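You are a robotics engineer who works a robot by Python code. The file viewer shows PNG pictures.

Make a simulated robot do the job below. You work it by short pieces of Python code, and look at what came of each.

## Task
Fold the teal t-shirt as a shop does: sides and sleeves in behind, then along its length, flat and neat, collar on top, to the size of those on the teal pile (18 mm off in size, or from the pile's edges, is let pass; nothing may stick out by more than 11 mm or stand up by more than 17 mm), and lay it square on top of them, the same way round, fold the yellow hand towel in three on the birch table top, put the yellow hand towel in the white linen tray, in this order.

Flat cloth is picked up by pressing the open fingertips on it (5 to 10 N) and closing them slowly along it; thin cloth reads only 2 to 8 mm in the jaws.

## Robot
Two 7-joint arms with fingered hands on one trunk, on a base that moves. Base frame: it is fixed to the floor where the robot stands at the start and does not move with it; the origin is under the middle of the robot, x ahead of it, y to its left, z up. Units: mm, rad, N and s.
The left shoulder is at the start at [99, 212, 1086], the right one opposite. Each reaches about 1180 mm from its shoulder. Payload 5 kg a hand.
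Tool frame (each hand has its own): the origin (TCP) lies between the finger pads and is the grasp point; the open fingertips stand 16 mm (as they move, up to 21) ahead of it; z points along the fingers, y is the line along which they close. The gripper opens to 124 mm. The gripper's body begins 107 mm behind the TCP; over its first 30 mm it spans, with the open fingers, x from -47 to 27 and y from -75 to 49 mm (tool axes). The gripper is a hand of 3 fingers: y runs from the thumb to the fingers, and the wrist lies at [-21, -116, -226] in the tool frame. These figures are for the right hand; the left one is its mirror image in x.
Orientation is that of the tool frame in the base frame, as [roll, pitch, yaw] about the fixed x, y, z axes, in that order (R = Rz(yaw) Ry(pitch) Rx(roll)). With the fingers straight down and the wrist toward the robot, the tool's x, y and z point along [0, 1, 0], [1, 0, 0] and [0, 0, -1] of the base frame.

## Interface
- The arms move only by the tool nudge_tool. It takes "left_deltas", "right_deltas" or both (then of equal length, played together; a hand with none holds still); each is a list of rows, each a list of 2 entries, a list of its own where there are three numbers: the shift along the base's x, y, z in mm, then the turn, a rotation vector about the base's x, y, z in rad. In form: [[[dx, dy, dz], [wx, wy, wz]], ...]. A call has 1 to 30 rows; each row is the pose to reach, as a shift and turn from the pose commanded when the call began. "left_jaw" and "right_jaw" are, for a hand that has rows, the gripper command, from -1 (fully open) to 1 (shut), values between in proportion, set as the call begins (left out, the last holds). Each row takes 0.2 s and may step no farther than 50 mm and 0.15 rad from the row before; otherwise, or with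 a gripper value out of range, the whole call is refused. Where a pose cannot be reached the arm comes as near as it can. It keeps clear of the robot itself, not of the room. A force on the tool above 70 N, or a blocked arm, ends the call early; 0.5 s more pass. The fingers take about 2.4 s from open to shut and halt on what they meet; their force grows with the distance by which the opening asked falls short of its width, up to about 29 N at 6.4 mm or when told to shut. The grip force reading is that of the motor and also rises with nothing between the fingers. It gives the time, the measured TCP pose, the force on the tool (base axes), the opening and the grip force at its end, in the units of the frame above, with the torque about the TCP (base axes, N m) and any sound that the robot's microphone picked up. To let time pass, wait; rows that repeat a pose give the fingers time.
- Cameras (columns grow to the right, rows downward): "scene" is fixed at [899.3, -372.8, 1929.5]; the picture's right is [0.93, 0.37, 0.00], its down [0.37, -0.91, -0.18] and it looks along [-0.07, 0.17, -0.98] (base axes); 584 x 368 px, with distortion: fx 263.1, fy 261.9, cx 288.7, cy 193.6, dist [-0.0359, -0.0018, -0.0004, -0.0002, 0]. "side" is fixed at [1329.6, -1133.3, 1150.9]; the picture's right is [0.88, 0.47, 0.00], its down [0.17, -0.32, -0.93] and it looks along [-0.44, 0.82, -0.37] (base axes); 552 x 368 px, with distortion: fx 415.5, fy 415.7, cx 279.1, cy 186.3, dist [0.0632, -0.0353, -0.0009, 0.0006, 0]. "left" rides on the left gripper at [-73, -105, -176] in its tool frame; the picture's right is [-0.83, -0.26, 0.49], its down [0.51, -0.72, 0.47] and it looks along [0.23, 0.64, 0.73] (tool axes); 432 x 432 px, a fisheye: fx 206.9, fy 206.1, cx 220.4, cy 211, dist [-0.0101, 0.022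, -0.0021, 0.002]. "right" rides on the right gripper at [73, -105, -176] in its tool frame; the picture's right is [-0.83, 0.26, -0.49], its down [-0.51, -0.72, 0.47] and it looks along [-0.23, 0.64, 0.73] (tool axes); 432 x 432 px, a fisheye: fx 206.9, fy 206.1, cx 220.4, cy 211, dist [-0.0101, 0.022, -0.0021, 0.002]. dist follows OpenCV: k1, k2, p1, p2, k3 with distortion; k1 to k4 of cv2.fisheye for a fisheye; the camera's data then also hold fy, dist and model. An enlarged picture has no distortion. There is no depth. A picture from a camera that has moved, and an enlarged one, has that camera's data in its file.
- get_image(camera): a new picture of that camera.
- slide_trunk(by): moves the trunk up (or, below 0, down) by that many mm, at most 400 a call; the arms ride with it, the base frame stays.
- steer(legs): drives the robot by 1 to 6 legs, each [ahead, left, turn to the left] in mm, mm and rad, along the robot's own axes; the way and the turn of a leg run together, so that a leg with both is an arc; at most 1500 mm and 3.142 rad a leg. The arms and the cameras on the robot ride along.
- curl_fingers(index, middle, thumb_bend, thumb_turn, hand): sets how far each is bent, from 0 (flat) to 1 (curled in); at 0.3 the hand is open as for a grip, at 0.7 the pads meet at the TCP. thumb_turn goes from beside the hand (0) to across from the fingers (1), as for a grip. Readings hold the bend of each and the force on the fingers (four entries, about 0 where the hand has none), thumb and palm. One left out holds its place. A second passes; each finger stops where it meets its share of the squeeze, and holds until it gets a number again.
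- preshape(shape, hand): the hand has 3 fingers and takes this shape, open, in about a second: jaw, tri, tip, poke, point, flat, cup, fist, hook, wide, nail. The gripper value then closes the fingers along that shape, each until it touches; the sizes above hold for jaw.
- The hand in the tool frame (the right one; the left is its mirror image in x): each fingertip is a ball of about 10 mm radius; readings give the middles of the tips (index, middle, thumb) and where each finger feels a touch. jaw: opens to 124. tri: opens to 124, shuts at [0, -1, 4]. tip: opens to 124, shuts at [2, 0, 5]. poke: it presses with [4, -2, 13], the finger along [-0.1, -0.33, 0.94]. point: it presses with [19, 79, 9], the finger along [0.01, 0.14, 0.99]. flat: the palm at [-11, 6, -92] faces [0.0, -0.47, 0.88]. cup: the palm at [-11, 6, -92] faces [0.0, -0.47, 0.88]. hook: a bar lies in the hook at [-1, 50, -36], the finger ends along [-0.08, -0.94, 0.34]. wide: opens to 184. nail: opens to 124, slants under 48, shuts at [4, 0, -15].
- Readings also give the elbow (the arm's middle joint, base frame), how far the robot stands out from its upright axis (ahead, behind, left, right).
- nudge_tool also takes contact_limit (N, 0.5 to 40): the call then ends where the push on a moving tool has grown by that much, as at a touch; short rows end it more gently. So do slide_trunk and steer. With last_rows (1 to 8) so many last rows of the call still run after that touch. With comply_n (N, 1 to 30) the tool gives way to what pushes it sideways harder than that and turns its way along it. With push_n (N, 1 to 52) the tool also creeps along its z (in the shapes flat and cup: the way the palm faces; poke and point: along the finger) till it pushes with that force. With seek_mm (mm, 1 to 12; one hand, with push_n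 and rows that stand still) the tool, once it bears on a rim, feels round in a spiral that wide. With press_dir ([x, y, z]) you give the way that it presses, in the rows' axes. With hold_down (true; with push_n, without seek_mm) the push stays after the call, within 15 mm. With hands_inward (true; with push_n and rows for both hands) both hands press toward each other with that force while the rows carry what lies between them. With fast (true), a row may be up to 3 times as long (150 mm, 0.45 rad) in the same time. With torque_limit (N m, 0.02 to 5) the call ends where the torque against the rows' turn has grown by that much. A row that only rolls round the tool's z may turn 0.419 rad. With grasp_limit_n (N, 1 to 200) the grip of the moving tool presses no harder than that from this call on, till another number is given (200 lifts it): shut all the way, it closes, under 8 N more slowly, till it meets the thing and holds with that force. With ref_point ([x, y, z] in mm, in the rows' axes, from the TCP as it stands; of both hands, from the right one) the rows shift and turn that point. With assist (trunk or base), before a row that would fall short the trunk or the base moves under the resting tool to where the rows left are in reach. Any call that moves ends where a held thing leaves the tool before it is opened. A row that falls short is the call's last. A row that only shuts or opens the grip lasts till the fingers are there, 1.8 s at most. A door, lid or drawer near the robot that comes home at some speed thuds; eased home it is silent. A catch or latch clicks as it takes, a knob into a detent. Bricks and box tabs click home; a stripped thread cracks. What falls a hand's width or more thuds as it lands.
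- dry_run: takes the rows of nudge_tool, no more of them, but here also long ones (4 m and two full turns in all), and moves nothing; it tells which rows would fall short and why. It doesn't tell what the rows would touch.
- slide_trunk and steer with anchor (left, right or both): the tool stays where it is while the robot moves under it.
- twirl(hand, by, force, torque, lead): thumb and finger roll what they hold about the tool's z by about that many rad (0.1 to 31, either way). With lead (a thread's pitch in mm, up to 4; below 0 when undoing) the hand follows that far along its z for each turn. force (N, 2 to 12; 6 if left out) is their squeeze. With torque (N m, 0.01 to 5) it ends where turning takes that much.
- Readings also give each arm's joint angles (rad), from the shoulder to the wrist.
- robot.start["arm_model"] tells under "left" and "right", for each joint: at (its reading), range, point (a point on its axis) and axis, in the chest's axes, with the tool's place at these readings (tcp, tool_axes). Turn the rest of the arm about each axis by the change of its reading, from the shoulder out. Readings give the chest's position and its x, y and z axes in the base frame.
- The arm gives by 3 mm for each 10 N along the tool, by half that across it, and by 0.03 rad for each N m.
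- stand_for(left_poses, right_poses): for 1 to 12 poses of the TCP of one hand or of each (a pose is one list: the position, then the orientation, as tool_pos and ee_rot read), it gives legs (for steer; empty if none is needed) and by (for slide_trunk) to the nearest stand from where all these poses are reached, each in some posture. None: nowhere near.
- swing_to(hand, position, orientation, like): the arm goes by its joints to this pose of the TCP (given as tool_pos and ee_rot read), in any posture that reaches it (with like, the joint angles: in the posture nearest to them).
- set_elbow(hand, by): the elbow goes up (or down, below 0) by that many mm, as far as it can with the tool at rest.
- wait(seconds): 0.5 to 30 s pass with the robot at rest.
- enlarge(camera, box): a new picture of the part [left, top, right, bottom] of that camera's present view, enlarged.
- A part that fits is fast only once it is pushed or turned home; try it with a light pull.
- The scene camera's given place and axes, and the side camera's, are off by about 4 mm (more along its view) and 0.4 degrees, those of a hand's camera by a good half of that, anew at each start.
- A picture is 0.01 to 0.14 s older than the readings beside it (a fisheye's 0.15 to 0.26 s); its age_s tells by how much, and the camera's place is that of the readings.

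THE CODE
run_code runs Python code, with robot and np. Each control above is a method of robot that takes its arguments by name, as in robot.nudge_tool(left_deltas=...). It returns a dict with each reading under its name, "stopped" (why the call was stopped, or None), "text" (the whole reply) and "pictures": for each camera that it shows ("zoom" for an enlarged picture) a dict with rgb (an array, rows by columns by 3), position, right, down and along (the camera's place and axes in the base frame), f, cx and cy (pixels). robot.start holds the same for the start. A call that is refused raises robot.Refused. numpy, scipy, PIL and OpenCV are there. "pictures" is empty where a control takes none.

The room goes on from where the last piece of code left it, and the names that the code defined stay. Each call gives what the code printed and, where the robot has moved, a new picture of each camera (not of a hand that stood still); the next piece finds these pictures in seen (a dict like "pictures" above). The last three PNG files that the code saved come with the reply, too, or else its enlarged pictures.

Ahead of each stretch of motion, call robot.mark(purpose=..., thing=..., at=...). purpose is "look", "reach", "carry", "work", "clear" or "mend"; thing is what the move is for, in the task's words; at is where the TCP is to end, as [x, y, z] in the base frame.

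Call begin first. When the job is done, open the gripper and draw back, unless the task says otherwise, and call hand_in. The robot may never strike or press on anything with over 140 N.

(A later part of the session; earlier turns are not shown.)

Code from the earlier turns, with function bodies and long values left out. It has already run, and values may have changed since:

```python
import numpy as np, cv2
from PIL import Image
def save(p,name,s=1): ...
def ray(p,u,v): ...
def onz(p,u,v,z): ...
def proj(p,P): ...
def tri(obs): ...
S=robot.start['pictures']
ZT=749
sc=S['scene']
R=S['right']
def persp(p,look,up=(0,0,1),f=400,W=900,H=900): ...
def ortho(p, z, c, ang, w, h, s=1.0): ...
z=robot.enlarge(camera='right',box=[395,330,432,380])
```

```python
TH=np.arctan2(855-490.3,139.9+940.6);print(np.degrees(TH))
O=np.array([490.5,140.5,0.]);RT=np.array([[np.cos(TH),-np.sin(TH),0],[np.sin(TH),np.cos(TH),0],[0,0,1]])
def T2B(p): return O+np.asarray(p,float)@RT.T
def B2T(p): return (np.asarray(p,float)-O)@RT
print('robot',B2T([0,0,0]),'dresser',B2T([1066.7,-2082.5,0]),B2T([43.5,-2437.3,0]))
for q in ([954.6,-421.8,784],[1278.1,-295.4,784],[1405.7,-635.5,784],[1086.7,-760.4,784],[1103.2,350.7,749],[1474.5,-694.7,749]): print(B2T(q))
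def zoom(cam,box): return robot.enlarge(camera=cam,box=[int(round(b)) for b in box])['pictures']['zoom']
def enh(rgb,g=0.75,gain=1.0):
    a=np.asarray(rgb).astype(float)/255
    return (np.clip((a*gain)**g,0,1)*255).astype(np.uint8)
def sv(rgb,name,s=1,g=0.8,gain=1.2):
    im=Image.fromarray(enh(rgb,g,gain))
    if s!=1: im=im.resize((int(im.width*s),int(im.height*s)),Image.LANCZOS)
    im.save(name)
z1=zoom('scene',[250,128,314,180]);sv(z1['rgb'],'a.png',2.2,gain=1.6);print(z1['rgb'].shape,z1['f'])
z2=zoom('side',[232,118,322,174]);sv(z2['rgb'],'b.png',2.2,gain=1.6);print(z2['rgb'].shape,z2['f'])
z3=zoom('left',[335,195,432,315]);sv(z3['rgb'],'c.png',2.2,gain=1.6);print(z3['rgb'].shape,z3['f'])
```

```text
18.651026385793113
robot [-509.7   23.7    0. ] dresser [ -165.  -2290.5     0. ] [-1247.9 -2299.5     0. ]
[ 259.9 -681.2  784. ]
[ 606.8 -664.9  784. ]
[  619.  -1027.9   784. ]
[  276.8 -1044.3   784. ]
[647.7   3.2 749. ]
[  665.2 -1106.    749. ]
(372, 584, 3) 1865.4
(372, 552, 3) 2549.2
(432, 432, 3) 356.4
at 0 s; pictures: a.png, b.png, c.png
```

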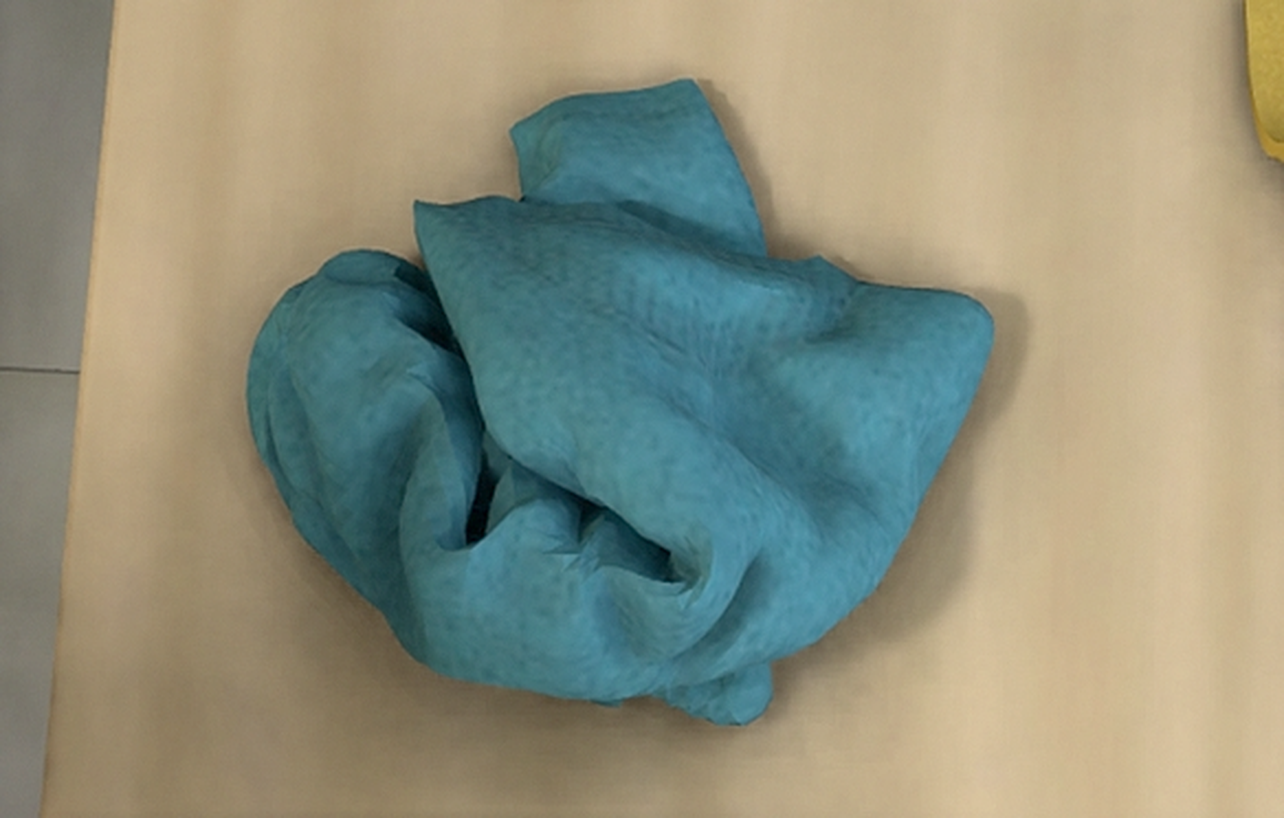

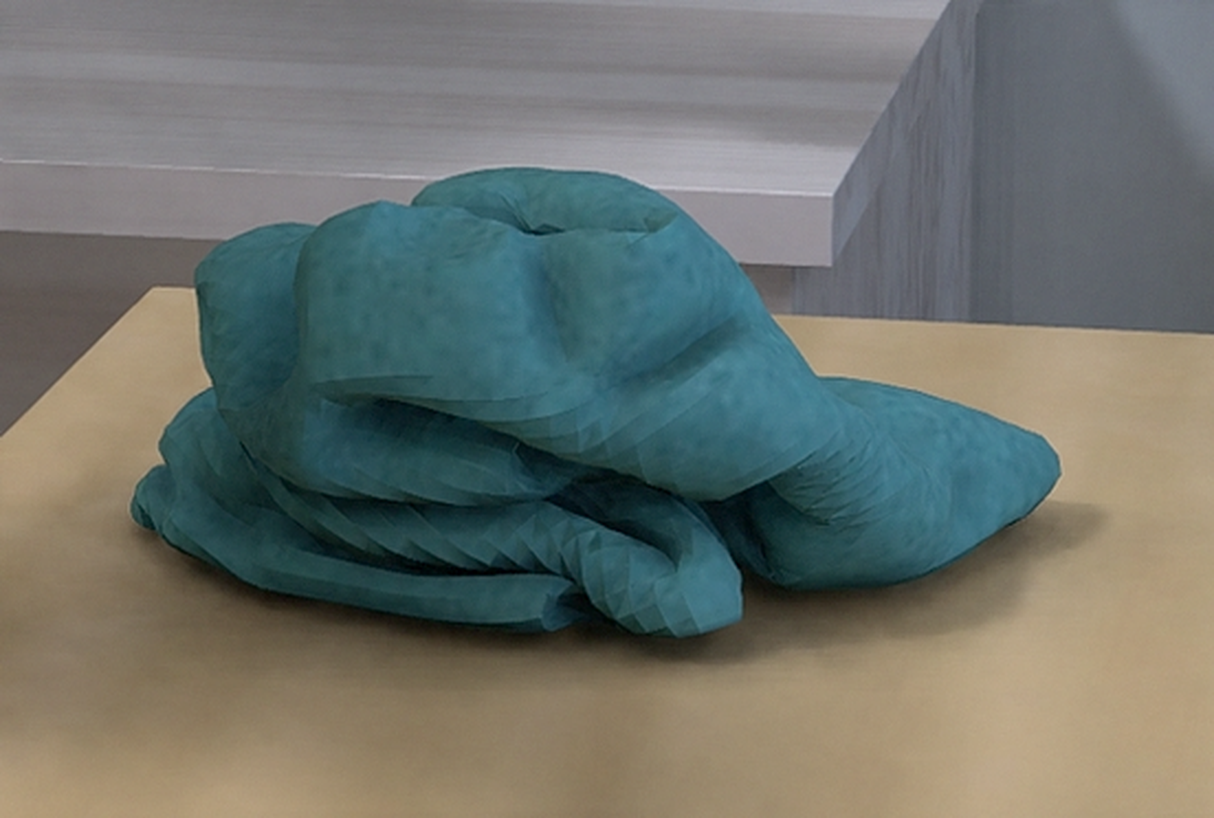

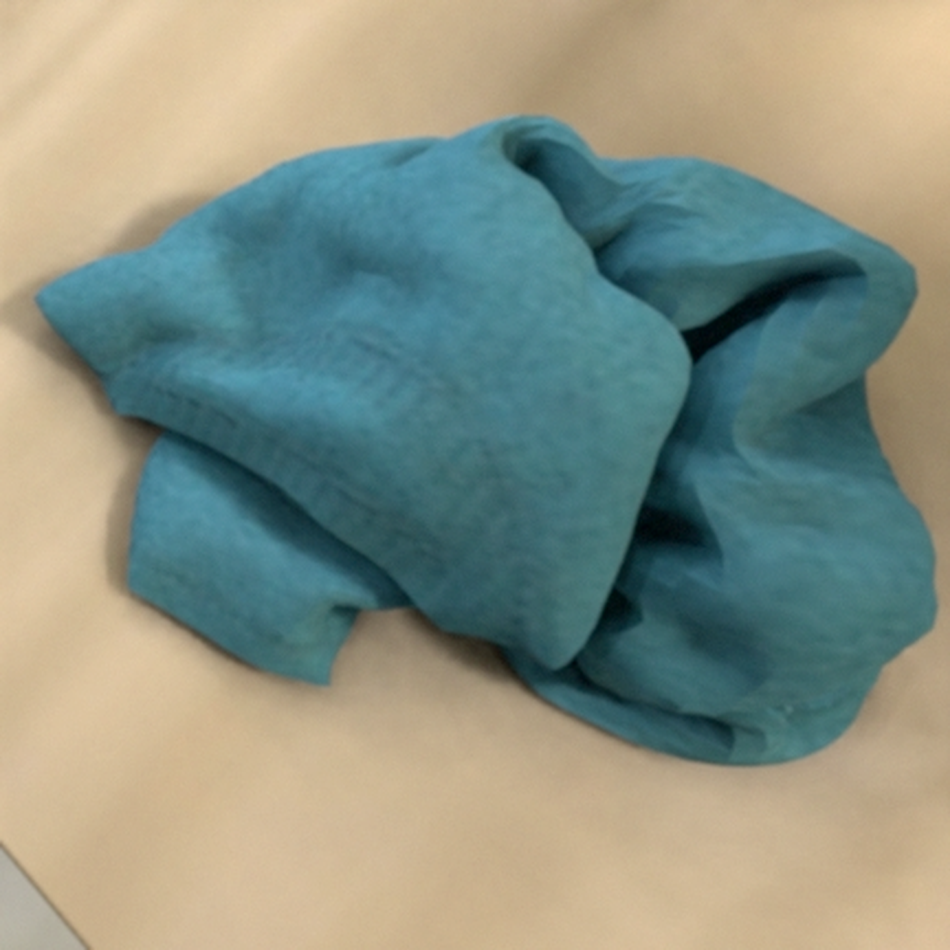

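```python
from scipy.spatial.transform import Rotation as Rot, Slerp
from scipy.optimize import least_squares
AM=robot.start['arm_model']
st=dict(robot.start)
def fk(h,q,s=None,allp=False):
    s=s or st;m=AM[h];Rr=np.eye(3);t=np.zeros(3);pts=[]
    for i in range(7):
        p=np.array(m['point'][i]);a=np.array(m['axis'][i]);a=a/np.linalg.norm(a)
        pts.append(Rr@p+t)
        Ri=Rot.from_rotvec(a*(q[i]-m['at'][i])).as_matrix()
        t=t+Rr@(p-Ri@p);Rr=Rr@Ri
    C=np.array(s['chest axes']).T;c=np.array(s['chest position'])
    P=C@(Rr@np.array(m['tcp'])+t)+c;M=C@Rr@np.array(m['tool_axes']).T
    if allp: return P,M,np.array([C@x+c for x in pts])
    return P,M
def pose(h,s=None):
    s=s or st;return np.array(s[h+'_tool_pos'],float),Rot.from_euler('xyz',s[h+'_ee_rot'])
for h in('left','right'):
    P,M,pts=fk(h,st[h+'_joint angles'],allp=True);print(h,P,pose(h)[0],np.abs(M-pose(h)[1].as_matrix()).max());print(pts)
print('knee',tri([(S['scene'],189,152),(S['side'],133,228)]),tri([(S['scene'],202,122),(S['side'],172,203)]))
Lz=S['left']
print('desk corner',B2T(tri([(S['scene'],288,66),(S['side'],294,130)])[0]))
R0=Rot.from_euler('xyz',[np.pi,0,np.pi/2])
def rows_to(h,P,Rg,n):
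    p0,r0=pose(h);w=(Rg*r0.inv()).as_rotvec()
    return [[list((np.array(P)-p0)*k/n),list(w*k/n)] for k in range(1,n+1)]
for P,yaw in (([400,-800,1450],-100),([450,-750,1500],-100),([450,-750,1400],-95)):
    r=robot.dry_run(right_deltas=rows_to('right',P,Rot.from_euler('z',yaw,degrees=True)*R0,15));print(r['text'])
```

```text
left [ 779.4  218.  1014.7] [ 779.7  216.6 1014.9] 0.0007858242763445922
[[  98.4  128.3 1086.2]
 [  98.4  212.1 1086.2]
 [ 203.3  287.4 1023.5]
 [ 471.4  450.4  901.3]
 [ 555.3  392.  1005.5]
 [ 663.7  239.5 1240.2]
 [ 696.8  239.5 1196.3]]
right [ 590.7 -362.2 1034. ] [ 590.  -364.  1034.3] 0.0008120533444177982
[[  98.4 -127.6 1086.2]
 [  98.4 -211.3 1086.2]
 [  93.7 -341.6 1146.2]
 [ 117.7 -643.3 1293.9]
 [ 247.  -576.  1294. ]
 [ 474.8 -383.5 1259.4]
 [ 507.9 -383.5 1215.6]]
knee (array([116.8, -92.3, 386.8]), [4.7, 4.7]) (array([128.1, 113.1, 418.9]), [2.9, 2.9])
desk corner [162.9 287.3 717.4]
every row is in reach
right fingertips at the last pose, as now bent (base frame): [[398.0, -870.0, 1446.0], [373.0, -867.0, 1445.0], [414.0, -728.0, 1448.0]]
every row is in reach
right fingertips at the last pose, as now bent (base frame): [[448.0, -820.0, 1496.0], [423.0, -817.0, 1495.0], [464.0, -678.0, 1498.0]]
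every row is in reach
right fingertips at the last pose, as now bent (base frame): [[454.0, -820.0, 1396.0], [429.0, -819.0, 1395.0], [457.0, -677.0, 1398.0]]
at 0 s; pictures: scene, side
```

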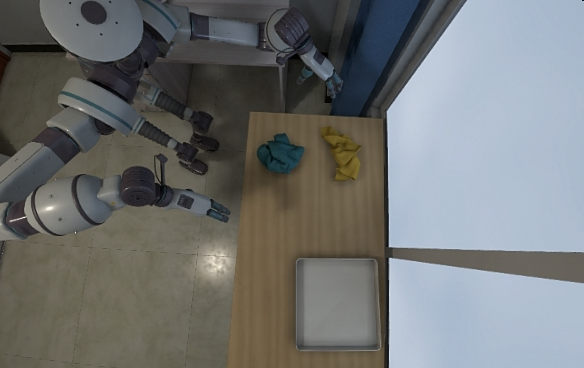

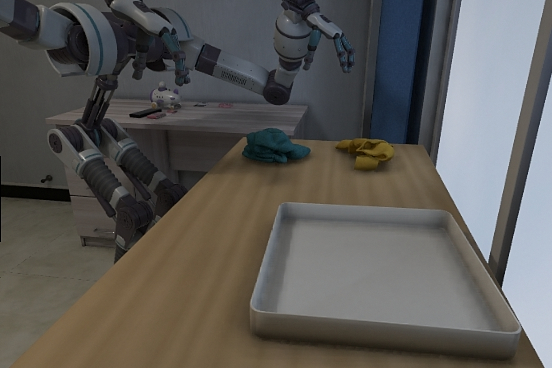

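```python
def upd(r,show=True):
    global st
    st={**st,**{k:v for k,v in r.items() if k!='pictures'}}
    if show:
        print('t',r.get('clock'),'stopped:',r.get('stopped'))
        for h in('left','right'):
            print(' ',h,'T',B2T(st[h+'_tool_pos']),'F',np.array(st[h+'_force']),'w',st[h+'_gripper_width'],'gf',st[h+'_gripper_force'],'ff',st[h+'_finger forces'],'elb',B2T(st[h+'_elbow']).round(),'q',np.round(st[h+'_joint angles'],2).tolist())
        L=[l for l in r['text'].split('\n') if not (l.startswith('left_') or l.startswith('right_') or l.startswith('clock') or l.startswith('chest') or l.startswith('stands') or l.startswith('trunk') or l.startswith('robot x'))]
        if L: print('  |',' | '.join(L))
    return r
def leg_to(xy,hd):
    x,y,h=st['robot x, y, heading'];d=np.array(xy[:2])-[x,y];th=hd-h
    c,s=np.cos(h),np.sin(h);d=np.array([c*d[0]+s*d[1],-s*d[0]+c*d[1]])
    if abs(th)>1e-4:
        A=np.array([[np.sin(th),-(1-np.cos(th))],[1-np.cos(th),np.sin(th)]])/th;d=np.linalg.solve(A,d)
    return [float(d[0]),float(d[1]),float(th)]
lg=leg_to(T2B([-350,-400,0]),TH);print(lg)
robot.mark(purpose='reach',thing='teal t-shirt',at=T2B([430,-183,1015]).tolist())
r=upd(robot.steer(legs=[lg]));print(r['robot x, y, heading'],B2T(r['robot x, y, heading']))
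r=upd(robot.slide_trunk(by=120));print(r['text'])
```

```text
[231.16941982720996, -395.0158580149726, 0.329521819308428]
t 4.4 stopped: None
  left T [ 438.3 -190.9 1013.6] F [-0.8  0.4 -0.2] w 123.4 gf 0.1 ff [0.1, 0.1, 0.0, 0.0, 0.0, 0.0] elb [130.  44. 902.] q [1.66, 0.55, -0.42, 1.92, 0.71, -1.99, 0.59]
  right T [ 244.5 -769.3 1033.5] F [ 0.5 -0.1  0.9] w 123.9 gf 0.1 ff [0.1, 0.0, 0.0, 0.0, 0.1, 0.1] elb [ -230. -1048.  1292.] q [0.71, 2.0, 0.15, 2.28, 1.56, -0.99, 0.87]
[293.1, -352.1, 0.326] [-344.6 -403.6    0.3]
t 6.4 stopped: None
  left T [ 437.5 -191.3 1134.3] F [0.  0.2 0.1] w 123.4 gf 0.1 ff [0.0, 0.0, 0.0, 0.1, 0.0, 0.0] elb [ 122.   17. 1007.] q [1.57, 0.48, -0.38, 1.86, 0.64, -2.01, 0.52]
  right T [ 245.7 -768.5 1153. ] F [-0.1  0.3  0.6] w 123.9 gf 0.1 ff [0.1, 0.0, 0.0, 0.0, 0.1, 0.1] elb [ -229. -1044.  1405.] q [0.52, 2.0, 0.24, 2.24, 1.57, -1.01, 0.86]
clock: 6.4
left_tool_pos: [966.2, 99.2, 1134.3]
left_ee_rot: [-3.141, 0.001, 1.893]
left_force: [0.0, 0.2, 0.1]
left_wrist_torque: [0.0, 0.02, -0.01]
left_gripper_width: 123.4
left_gripper_force: 0.1
left_shape: jaw
left_bend: [0.3, 0.3, 0.3, 0.97]
left_finger forces: [0.0, 0.0, 0.0, 0.1, 0.0, 0.0]
left_fingertips: [[-8.9, 70.9, 3.7], [16.3, 71.7, 5.6], [0.4, -71.2, 1.7]]
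left_joint angles: [1.566, 0.483, -0.375, 1.864, 0.641, -2.009, 0.517]
left_elbow: [600.4, 196.0, 1007.1]
right_tool_pos: [969.1, -509.1, 1153.0]
right_ee_rot: [-3.138, 0.001, 1.892]
right_force: [-0.1, 0.3, 0.6]
right_wrist_torque: [-0.02, -0.02, 0.01]
right_gripper_width: 123.9
right_gripper_force: 0.1
right_shape: jaw
right_bend: [0.3, 0.3, 0.3, 0.97]
right_finger forces: [0.1, 0.0, 0.0, 0.0, 0.1, 0.1]
right_fingertips: [[9.3, 71.4, 4.2], [-15.6, 72.1, 5.0], [0.1, -71.7, 1.9]]
right_joint angles: [0.517, 2.004, 0.241, 2.236, 1.574, -1.007, 0.857]
right_elbow: [607.4, -921.8, 1404.7]
trunk travel left (down, up): [-395.0, 168.0]
robot x, y, heading: [293.3, -352.1, 0.326]
stands out: [876.0, 273.0, 513.0, 738.0]
chest position: [353.3, -332.6, 1206.7]
chest axes: [[0.8197, 0.273, -0.5036], [-0.316, 0.9488, -0.0001], [0.4778, 0.1592, 0.8639]]
at 6 s; pictures: scene, right, left, side
```

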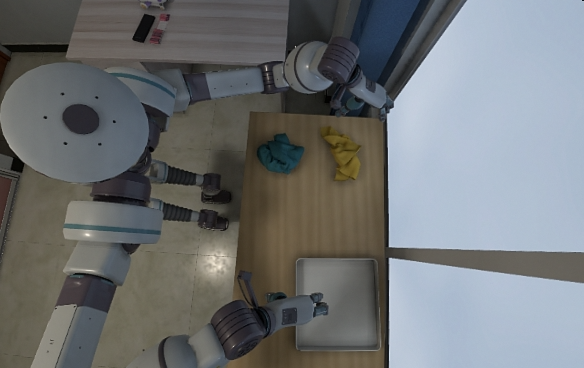

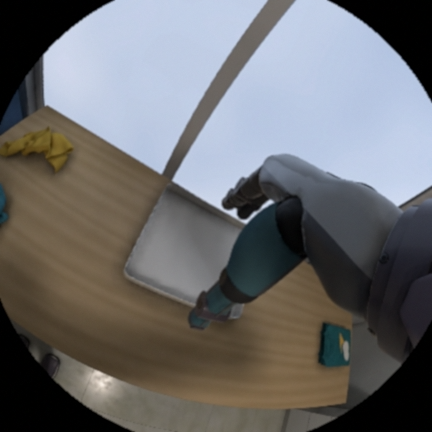

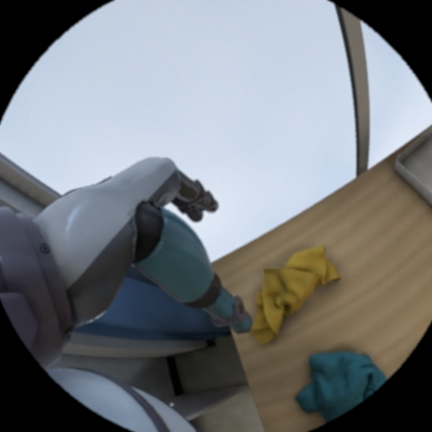

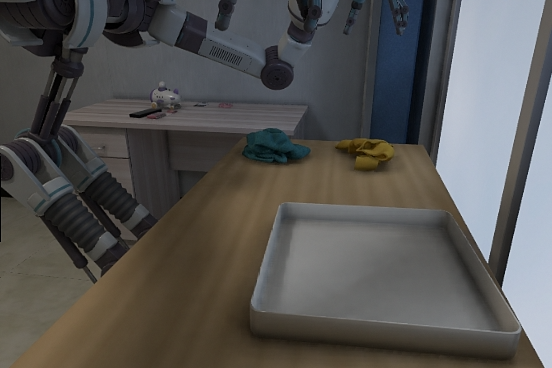

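```python
R1=seen['right']
zp=zoom('right',[305,310,370,375]);sv(zp['rgb'],'a.png',2.5,gain=1.6);print({a:b for a,b in zp.items() if a!='rgb'})
zq=zoom('right',[270,270,400,420]);sv(zq['rgb'],'b.png',2,gain=1.6)
def orthoT(p,z,cT,w,h,s=1.): return ortho(p,z,T2B([cT[0],cT[1],0]),TH,w,h,s)
print(B2T(onz(R1,335,345,ZT)),B2T(onz(R1,346,403,ZT)))
c=B2T(onz(R1,335,345,ZT+20));print(c)
sv(orthoT(zp,ZT+20,c,400,400,2.5),'c.png',1,gain=1.6)
```

```text
{'position': array([ 848.5, -473.9, 1327.9]), 'right': array([ 0.5, -0.7,  0.5]), 'down': array([-0.5, -0.7, -0.5]), 'along': array([ 0.7, -0. , -0.7]), 'f': 570.4, 'cx': -259.9, 'cy': -317.6, 'age_s': 0.258}
[  293.1 -1659.2   749. ] [   -9.7 -1843.    749. ]
[  287.9 -1626.    769. ]
at 6 s; pictures: a.png, b.png, c.png
```

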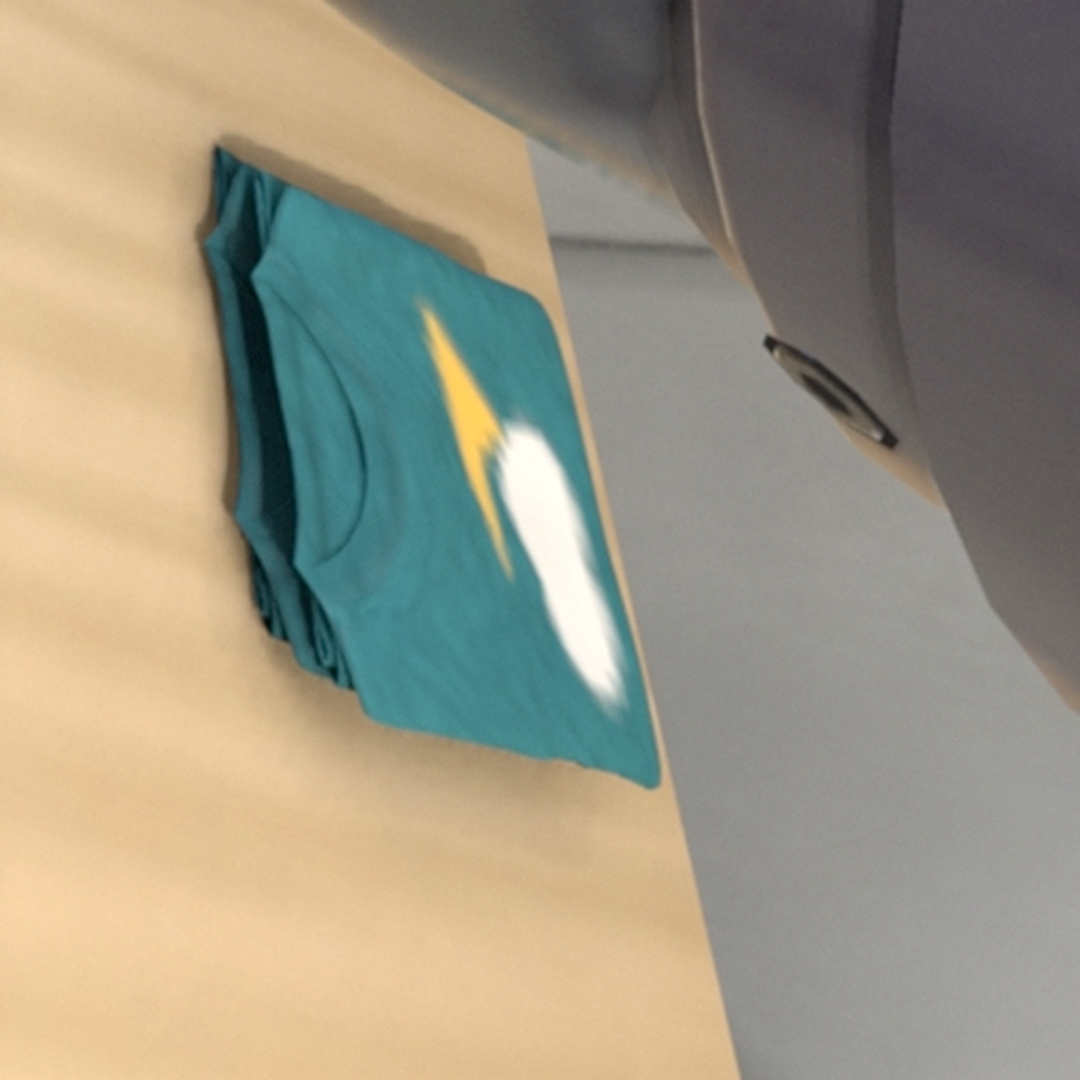

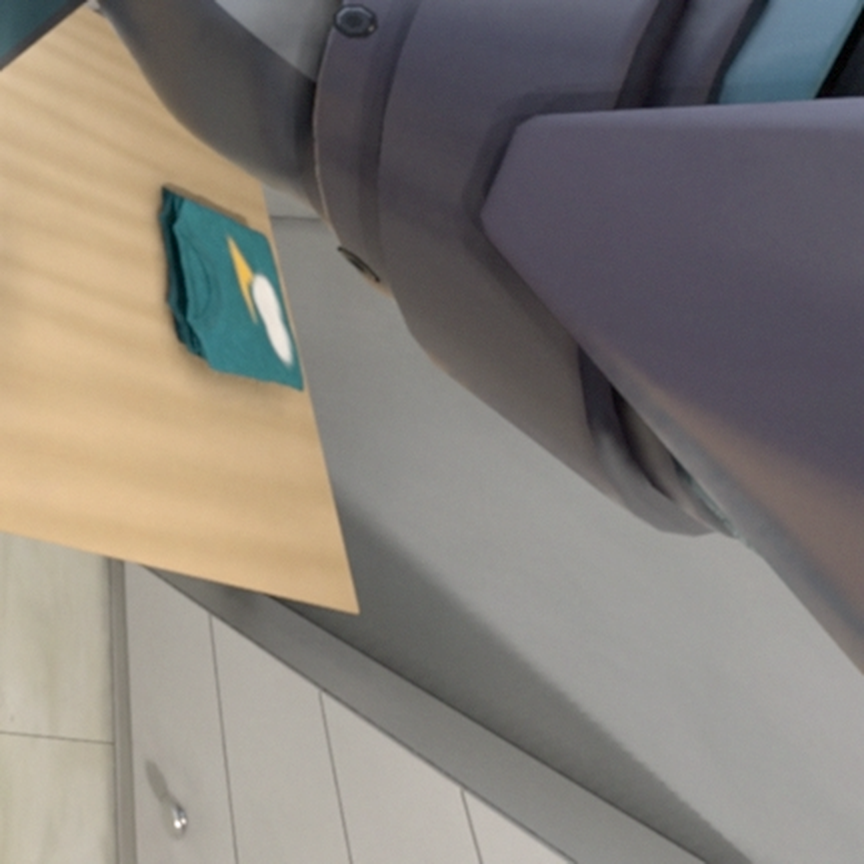

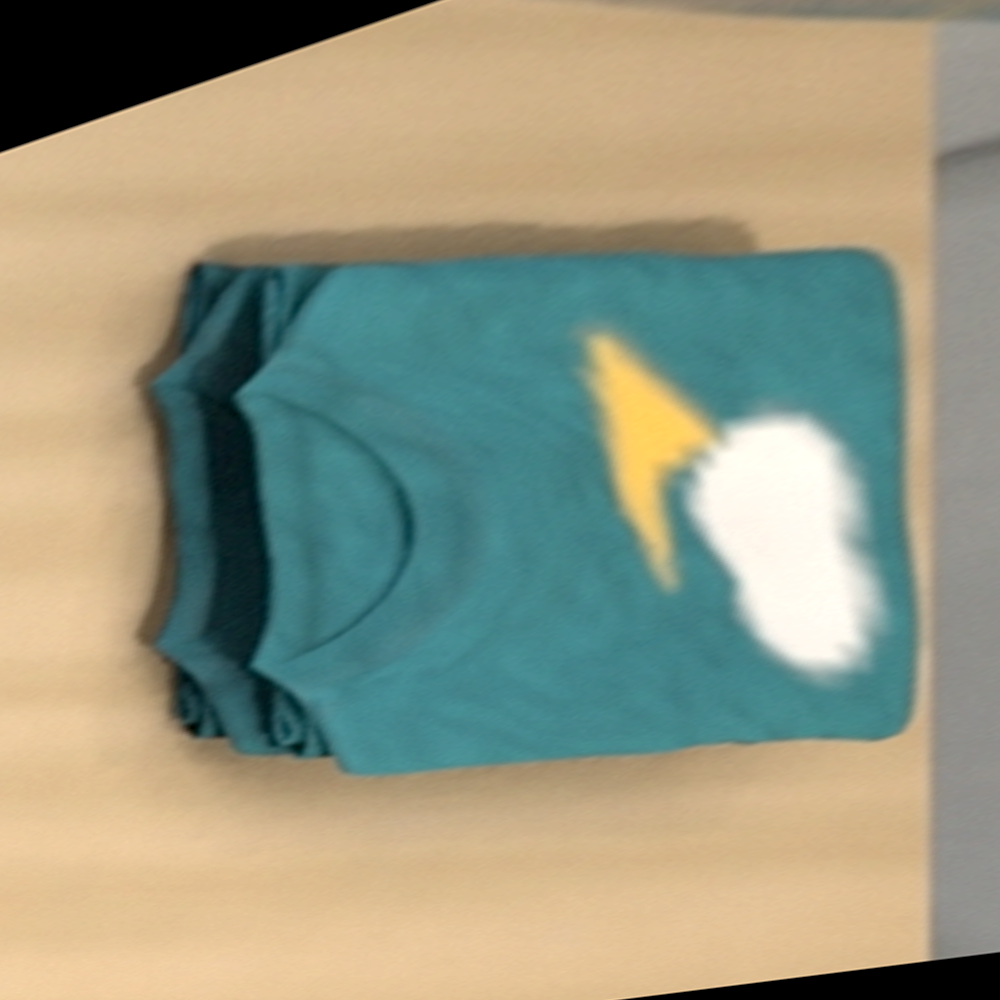

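```python
ZP0=zp
t1=zoom('scene',[312,120,372,186]);sv(t1['rgb'],'a.png',2.2,gain=1.3)
t2=zoom('side',[325,125,405,178]);sv(t2['rgb'],'b.png',2.2,gain=1.3)
t3=zoom('left',[240,240,350,350]);sv(t3['rgb'],'c.png',2.2,gain=1.3)
```

```text
at 6 s; pictures: a.png, b.png, c.png
```

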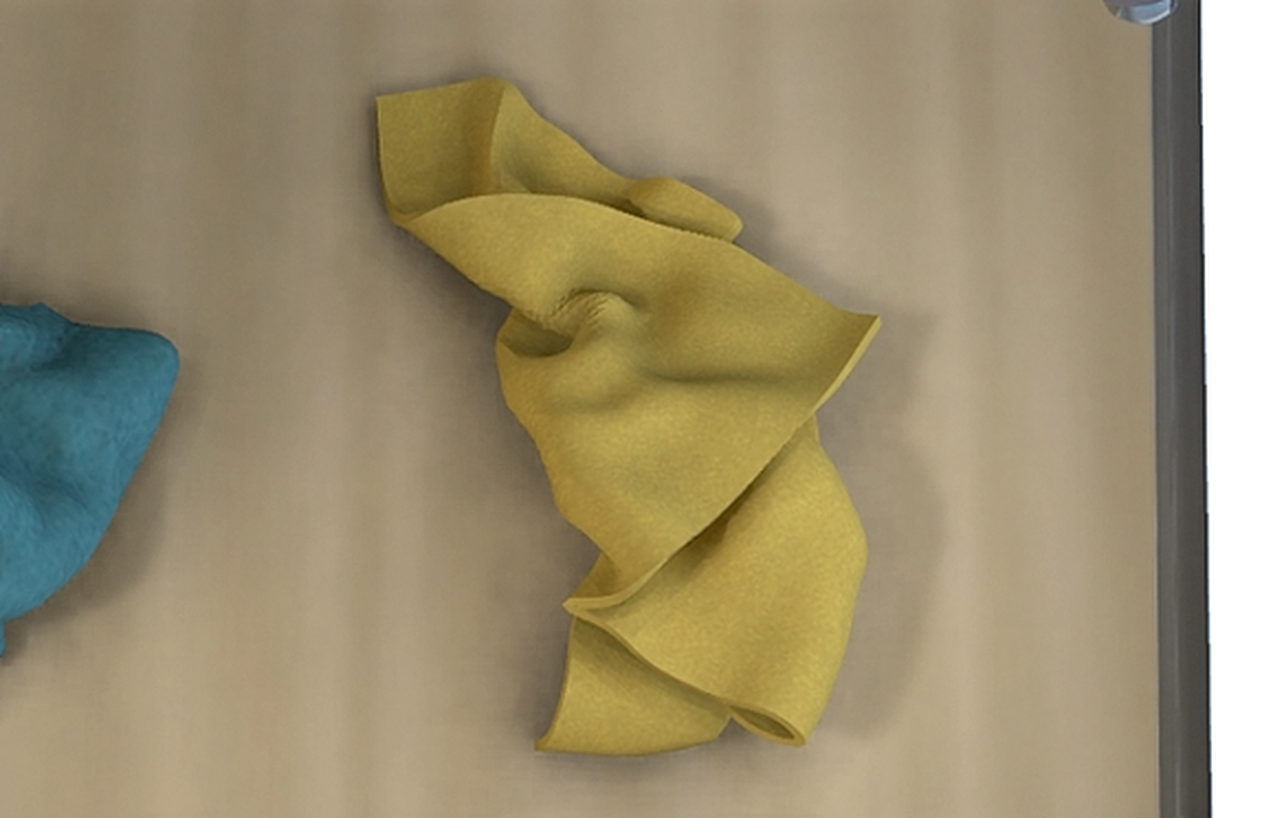

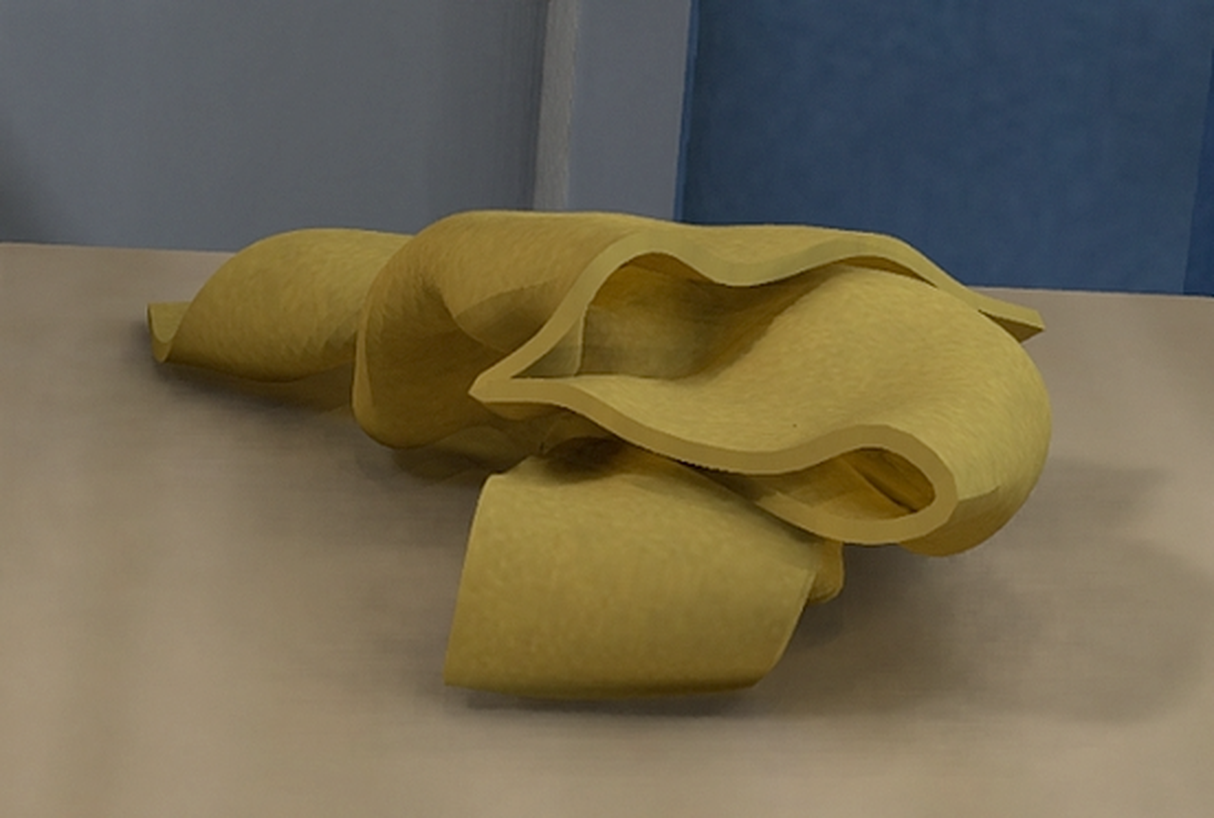

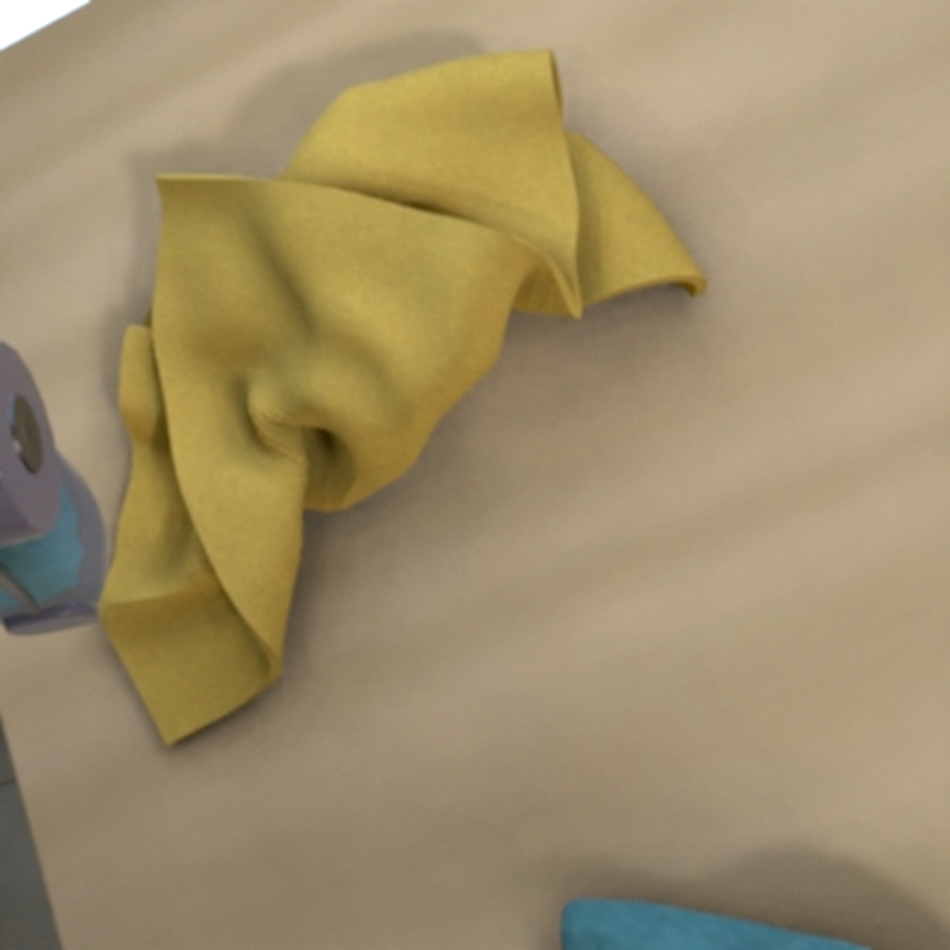

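```python
def triT(*obs,s=2.2):
    X,e=tri([(p,(u+.5)/s-.5,(v+.5)/s-.5) for p,u,v in obs]);return B2T(X),e
print('A',triT((t1,378,97),(t2,148,303),(t3,170,744)))
print('B',triT((t1,878,318),(t2,1043,322),(t3,157,177)))
print('kink',triT((t1,566,605),(t2,472,392),(t3,580,317)))
print('C',triT((t1,538,748),(t2,446,686),(t3,705,288)))
print('sleeve1',triT((z1,693,80),(z3,130,588)));print('sleeve2',triT((z1,512,132),(z3,329,685)))
print('topcorner',triT((z1,415,202),(z3,556,669)));print('right corner',triT((z1,992,320),(z2,1059,465),(z3,36,298)))
print('small corner',triT((z1,820,258),(z3,118,412)))
def ori(yaw=0,tilt=0,side=0):
    return Rot.from_euler('z',TH+np.radians(yaw))*Rot.from_euler('y',-tilt,degrees=True)*Rot.from_euler('x',side,degrees=True)*R0
QR=np.array(AM['left']['range'])
def ik(h,PT,Rg,q0=None,elbz=None,w=0.05,s=None):
    P=T2B(PT);M=Rg.as_matrix();q0=np.array(q0 if q0 is not None else st[h+'_joint angles'])
    q0=np.clip(q0,QR[:,0]+.02,QR[:,1]-.02)
    def f(q):
        p,m,pts=fk(h,q,s,allp=True)
        e=[p-P,300*Rot.from_matrix(m@M.T).as_rotvec(),w*(q-q0)*10]
        if elbz is not None: e.append([0.05*(pts[3][2]-elbz)])
        return np.concatenate(e)
    r=least_squares(f,q0,bounds=(QR[:,0]+.01,QR[:,1]-.01));p,m,pts=fk(h,r.x,s,allp=True)
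    return r.x,np.linalg.norm(r.fun[:6]),B2T(pts[3])
for h,P,y in(('left',[170,-90,765],-30),('left',[170,-90,765],-90),('left',[170,-90,1300],-60),('right',[450,-190,765],20)):
    for ez in (900,1000,1100,1200,1300,1400):
        q,e,el=ik(h,P,ori(y),elbz=ez);print(h,P,y,np.round(q,2).tolist(),round(e,1),el)
```

```text
A (array([344.6, -66. , 757.9]), [0.7, 1.3, 1.4])
B (array([ 532. , -158. ,  787.9]), [1.3, 1.0, 0.3])
kink (array([ 414.2, -280.2,  802.9]), [0.3, 0.5, 0.8])
C (array([ 412.8, -324.4,  758.8]), [1.4, 0.5, 1.2])
sleeve1 (array([ 177.6, -104.8,  758.8]), [0.0, 0.0])
sleeve2 (array([ 123.7, -124.2,  757.9]), [0.1, 0.1])
topcorner (array([ 100.3, -163.8,  796.9]), [0.0, 0.0])
right corner (array([ 272.1, -179.7,  767.7]), [0.8, 0.8, 0.2])
small corner (array([ 219.7, -160. ,  760.3]), [0.6, 0.6])
left [170, -90, 765] -30 [0.26, 0.89, 0.08, 2.31, 0.91, -1.18, 0.01] 0.0 [-306.9  181.6  899.8]
left [170, -90, 765] -30 [0.25, 1.16, -0.06, 2.31, 0.92, -0.96, 0.21] 0.0 [-279.6  244.4  999.8]
left [170, -90, 765] -30 [0.44, 1.4, -0.38, 2.31, 0.86, -0.75, 0.43] 0.0 [-236.   276.4 1100.2]
left [170, -90, 765] -30 [2.45, 1.46, -2.51, 2.31, 0.72, -0.56, 0.73] 0.0 [-180.7  279.8 1195.5]
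left [170, -90, 765] -30 [2.49, 1.45, -2.56, 2.31, 0.71, -0.56, 0.74] 0.2 [-178.1  279.4 1198.8]
left [170, -90, 765] -30 [2.49, 1.45, -2.56, 2.31, 0.71, -0.56, 0.74] 0.4 [-177.7  279.3 1199. ]
left [170, -90, 765] -90 [0.57, 0.9, -0.09, 2.04, 1.53, -1.53, -1.07] 0.0 [-213.7  180.8  899.7]
left [170, -90, 765] -90 [0.68, 1.16, -0.37, 2.04, 1.68, -1.25, -1.08] 0.0 [-196.7  239.6  999.6]
left [170, -90, 765] -90 [1.17, 1.35, -1.0, 2.04, 1.84, -1.0, -1.14] 0.0 [-164.5  266.5 1099. ]
left [170, -90, 765] -90 [2.26, 1.33, -2.23, 2.04, 2.06, -0.76, -1.26] 0.0 [-119.5  265.  1196.7]
left [170, -90, 765] -90 [2.52, 1.26, -2.56, 2.04, 2.19, -0.66, -1.35] 0.1 [ -96.6  255.3 1236.9]
left [170, -90, 765] -90 [2.52, 1.26, -2.56, 2.04, 2.19, -0.66, -1.35] 0.3 [ -96.3  255.2 1237. ]
left [170, -90, 1300] -60 [1.74, 0.94, -0.18, 2.01, 1.9, -2.0, 0.05] 0.8 [  19.1  189.4 1130.2]
left [170, -90, 1300] -60 [1.75, 0.94, -0.18, 2.01, 1.9, -2.0, 0.05] 0.5 [  19.   189.6 1130.7]
left [170, -90, 1300] -60 [1.75, 0.94, -0.18, 2.01, 1.9, -2.0, 0.05] 0.1 [  19.   189.7 1131.2]
left [170, -90, 1300] -60 [1.95, 1.2, -0.56, 2.01, 2.03, -1.73, -0.06] 0.0 [ -67.8  245.4 1199. ]
left [170, -90, 1300] -60 [2.9, 1.34, -1.69, 2.01, 2.21, -1.45, -0.23] 0.0 [-159.3  264.9 1295.9]
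left [170, -90, 1300] -60 [2.96, 1.34, -1.75, 2.01, 2.22, -1.44, -0.24] 0.2 [-162.8  264.7 1300.6]
right [450, -190, 765] 20 [-1.14, 2.56, 1.29, 1.86, 0.65, -0.71, 1.36] 180.7 [ 148.9 -853.6 1145.5]
right [450, -190, 765] 20 [-1.14, 2.56, 1.29, 1.86, 0.65, -0.71, 1.36] 180.7 [ 148.9 -853.6 1145.5]
right [450, -190, 765] 20 [-1.14, 2.56, 1.29, 1.86, 0.65, -0.71, 1.36] 180.7 [ 148.9 -853.6 1145.5]
right [450, -190, 765] 20 [-1.14, 2.56, 1.29, 1.86, 0.65, -0.71, 1.36] 180.7 [ 148.9 -853.6 1145.6]
right [450, -190, 765] 20 [-1.14, 2.56, 1.29, 1.86, 0.65, -0.71, 1.36] 180.7 [ 148.9 -853.6 1145.6]
right [450, -190, 765] 20 [-1.14, 2.56, 1.29, 1.86, 0.65, -0.71, 1.36] 180.7 [ 148.9 -853.6 1145.6]
at 6 s; pictures: none, as the robot has not moved
```

```python
from scipy.ndimage import gaussian_filter1d
cmd={}
def sync(*hs):
    for h in hs or ('left','right'):
        p,r=pose(h);cmd[h]=(B2T(p),r)
sync()
def dense(h,wps,N=400,smooth=0.04,seg=None):
    P=[cmd[h][0]]+[np.array(w[0],float) for w in wps];Rr=[cmd[h][1]]
    for w in wps: Rr.append(w[1] if w[1] is not None else Rr[-1])
    d=seg if seg is not None else [max(np.linalg.norm(P[i+1]-P[i]),330*(Rr[i+1]*Rr[i].inv()).magnitude(),1e-3) for i in range(len(wps))]
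    s=np.r_[0,np.cumsum(d)];s/=s[-1];t=np.linspace(0,1,N);P=np.array(P)
    X=np.stack([np.interp(t,s,P[:,k]) for k in range(3)],1)
    if smooth>0 and len(wps)>1:
        Xp=np.vstack([2*X[0]-X[:0:-1],X,2*X[-1]-X[-2::-1]]);X=gaussian_filter1d(Xp,smooth*N,axis=0)[N-1:2*N-1]
    return X,Slerp(s,Rot.concatenate(Rr))(t)
def plan(left=None,right=None,v=42,smooth=0.04,ease=True,nmin=1):
    W={h:w for h,w in(('left',left),('right',right)) if w}
    seg=None
    if len(W)==2 and len(left)==len(right):
        seg=np.zeros(len(left))
        for h,wps in W.items():
            P=[cmd[h][0]]+[np.array(w[0],float) for w in wps];Rr=[cmd[h][1]]
            for w in wps: Rr.append(w[1] if w[1] is not None else Rr[-1])
            seg=np.maximum(seg,[max(np.linalg.norm(P[i+1]-P[i]),330*(Rr[i+1]*Rr[i].inv()).magnitude(),1e-3) for i in range(len(wps))])
    D={h:dense(h,w,smooth=smooth,seg=seg) for h,w in W.items()}
    step=np.max([np.maximum(np.linalg.norm(np.diff(X,axis=0),axis=1),330*(Q[1:]*Q[:-1].inv()).magnitude()) for X,Q in D.values()],axis=0)+1e-6
    S_=np.r_[0,np.cumsum(step)];L=S_[-1]
    n=nmin
    while True:
        w=np.minimum(1,np.minimum(np.arange(1,n+1),np.arange(n,0,-1))/2.5) if ease else np.ones(n)
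        if L/w.sum()*w.max()<=v: break
        n+=1
    ss=np.cumsum(w)/w.sum()*L;idx=np.interp(ss,S_,np.arange(len(S_)));out={}
    for h,(X,Q) in D.items():
        sl=Slerp(np.arange(len(X)),Q)
        out[h]=[(np.array([np.interp(i,np.arange(len(X)),X[:,k]) for k in range(3)]),sl(min(i,len(X)-1))) for i in idx]
    return out
def torows(h,ps):
    p0,r0=cmd[h];return [[((p-p0)@RT.T).tolist(),(r*r0.inv()).as_rotvec().tolist()] for p,r in ps]
def check(pl):
    n=len(next(iter(pl.values())));ix=np.unique(np.round(np.linspace(0,n-1,min(n,30))).astype(int))
    t=robot.dry_run(**{h+'_deltas':torows(h,[ps[i] for i in ix]) for h,ps in pl.items()})['text']
    ok='every row is in reach' in t and 'short' not in t
    return ok,t
def play(pl,chk=True,show=True,**kw):
    if chk:
        ok,t=check(pl)
        if not ok: raise RuntimeError(t)
    n=len(next(iter(pl.values())));k=int(np.ceil(n/30));b=np.round(np.linspace(0,n,k+1)).astype(int)
    for i in range(k):
        r=robot.nudge_tool(**{h+'_deltas':torows(h,ps[b[i]:b[i+1]]) for h,ps in pl.items()},**kw)
        upd(r,show and (i==k-1 or bool(r['stopped'])))
        for h,ps in pl.items():
            cmd[h]=ps[b[i+1]-1]
            if r['stopped'] or 'push_n' in kw or np.linalg.norm(B2T(pose(h)[0])-cmd[h][0])>8: sync(h)
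        if r['stopped']: break
    return r
def go(left=None,right=None,v=42,smooth=0.04,ease=True,nmin=1,**kw): return play(plan(left,right,v,smooth,ease,nmin),**kw)
def hold(n=1,hs=('left','right'),**kw): return play({h:[cmd[h]]*n for h in hs},chk=False,**kw)
def jaw(w): return float(np.clip(1-2*w/124,-1,1))
def mark(purpose,thing,at): robot.mark(purpose=purpose,thing=thing,at=T2B(at).tolist())
QN=[0.6,1.0,-0.2,2.0,1.0,-1.2,0.]
def swing(h,P,Rg,elbz=1020,q0=QN,purpose=None):
    q,e,el=ik(h,P,Rg,q0=q0,elbz=elbz);print('like',np.round(q,2).tolist(),round(e,1),el)
    r=robot.swing_to(hand=h,position=T2B(P).tolist(),orientation=Rg.as_euler('xyz').tolist(),like=q.tolist());upd(r);sync(h);return r
for h,P,y,ez in(('left',[155,-128,900],15,1060),('right',[468,-282,900],12,1080),('right',[468,-282,770],12,1000),('right',[110,-1020,800],12,1000)):
    q,e,el=ik(h,P,ori(y),q0=QN,elbz=ez);print(h,np.round(q,2).tolist(),round(e,1),el)
print(check(plan(left=[([155,-128,900],ori(15)),([155,-128,765],None)]))[1])
```

```text
left [1.11, 1.23, -0.71, 2.5, 0.76, -1.62, 1.32] 37.0 [-138.1  250.  1060.6]
right [1.83, 0.31, -1.36, 1.61, 0.76, -1.36, 1.06] 0.0 [ 185.7 -732.1 1079.2]
right [1.65, 0.29, -1.38, 1.52, 0.59, -1.24, 1.05] 0.0 [ 159.3 -722.4  999.2]
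right [-0.28, 0.94, 0.81, 2.03, 1.32, -1.04, -0.28] 0.0 [ -438.6 -1017.6   999.6]
left hand would fall short: row 9, 10, 11, 12, 13 (row 9: joint 4 at its end (1 is at the shoulder); short by 22.0 mm and 0.017 rad; another posture of the arm reaches the last pose; with assist the robot looks for a place from which the rows are in reach)
left fingertips at the last pose, as now bent (base frame): [[741.0, 101.0, 762.0], [727.0, 122.0, 761.0], [617.0, 30.0, 764.0]]
at 6 s; pictures: scene, side
```

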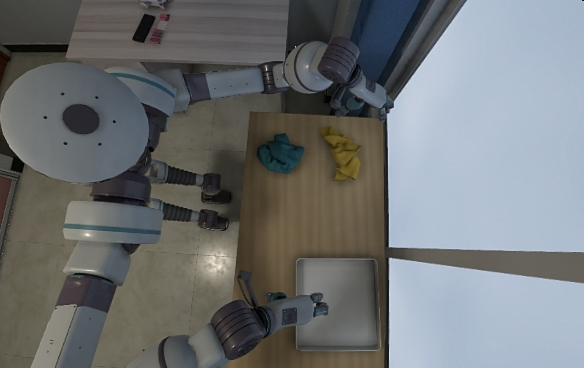

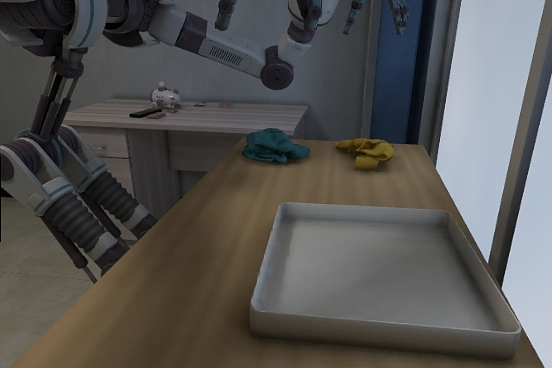

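```python
mark('reach','teal t-shirt',[437,-191,1254])
r=upd(robot.slide_trunk(by=120));sync();print(B2T(r['chest position']),r['chest axes'],r['trunk travel left (down, up)'])
for h,P,y,t,ez in(('left',[155,-128,880],0,0,1080),('left',[155,-128,880],-15,0,1080),('left',[155,-128,765],0,0,1050),('left',[330,-250,1400],-20,50,1100),('right',[468,-282,900],12,0,1080),('right',[468,-282,770],12,0,1080),('right',[110,-1020,800],12,0,1050)):
    q,e,el=ik(h,P,ori(y,t),q0=QN,elbz=ez);print(h,np.round(q,2).tolist(),round(e,1),el)
print(check(plan(left=[([155,-128,880],ori(0)),([155,-128,765],None)]))[1])
print(check(plan(right=[([468,-282,900],ori(12)),([468,-282,770],None)]))[1])
```

```text
t 8.4 stopped: None
  left T [ 438.8 -190.4 1252.1] F [ 0.9 -0.9  0.7] w 123.4 gf 0.0 ff [0.0, 0.0, 0.1, 0.0, 0.0, 0.1] elb [  96.   -3. 1136.] q [1.34, 0.44, -0.36, 1.76, 0.57, -1.96, 0.44]
  right T [ 247.3 -769.7 1271. ] F [0.2 0.  0.3] w 123.9 gf 0.1 ff [0.0, 0.0, 0.0, 0.0, 0.0, 0.0] elb [ -236. -1028.  1562.] q [0.16, 2.07, 0.29, 2.16, 1.57, -0.92, 0.86]
[-320.4 -404.9 1335.3] [[0.9058, 0.3017, -0.2976], [-0.316, 0.9488, 0.0], [0.2824, 0.094, 0.9547]] [-515.0, 48.0]
left [0.31, 1.05, -0.42, 2.37, 0.42, -1.27, 0.93] 0.0 [-264.6  214.8 1079.7]
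left [0.23, 1.05, -0.3, 2.33, 0.6, -1.12, 0.59] 0.0 [-282.2  216.1 1079.8]
left [0.26, 0.99, -0.57, 2.19, 0.24, -1.08, 0.97] 0.0 [-279.1  195.8 1049.5]
left [1.13, 0.68, -0.25, 2.34, 0.61, -1.27, 0.54] 0.0 [   4.1   97.8 1099.9]
right [1.29, 0.21, -1.14, 1.4, 0.48, -1.27, 0.84] 0.0 [ 101.7 -684.6 1079.4]
right [1.31, 0.2, -1.4, 1.22, 0.5, -1.01, 1.0] 0.0 [ 102.5 -678.4 1079. ]
right [2.25, 1.78, -2.56, 1.83, 1.4, -0.36, -0.12] 0.7 [ -366.7 -1088.7  1272.6]
every row is in reach
left fingertips at the last pose, as now bent (base frame): [[746.0, 82.0, 764.0], [738.0, 106.0, 763.0], [608.0, 45.0, 766.0]]
right hand would fall short: row 13, 14, 15, 16, 17, 18, 19, 20, 21 (row 13: joint 1, 2 at its end (1 is at the shoulder); short by 28.0 mm and 0.0 rad; another posture of the arm reaches the last pose; with assist the robot looks for a place from which the rows are in reach)
right fingertips at the last pose, as now bent (base frame): [[1078.0, 67.0, 769.0], [1092.0, 46.0, 768.0], [960.0, -14.0, 771.0]]
at 8 s; pictures: scene, right, left, side
```

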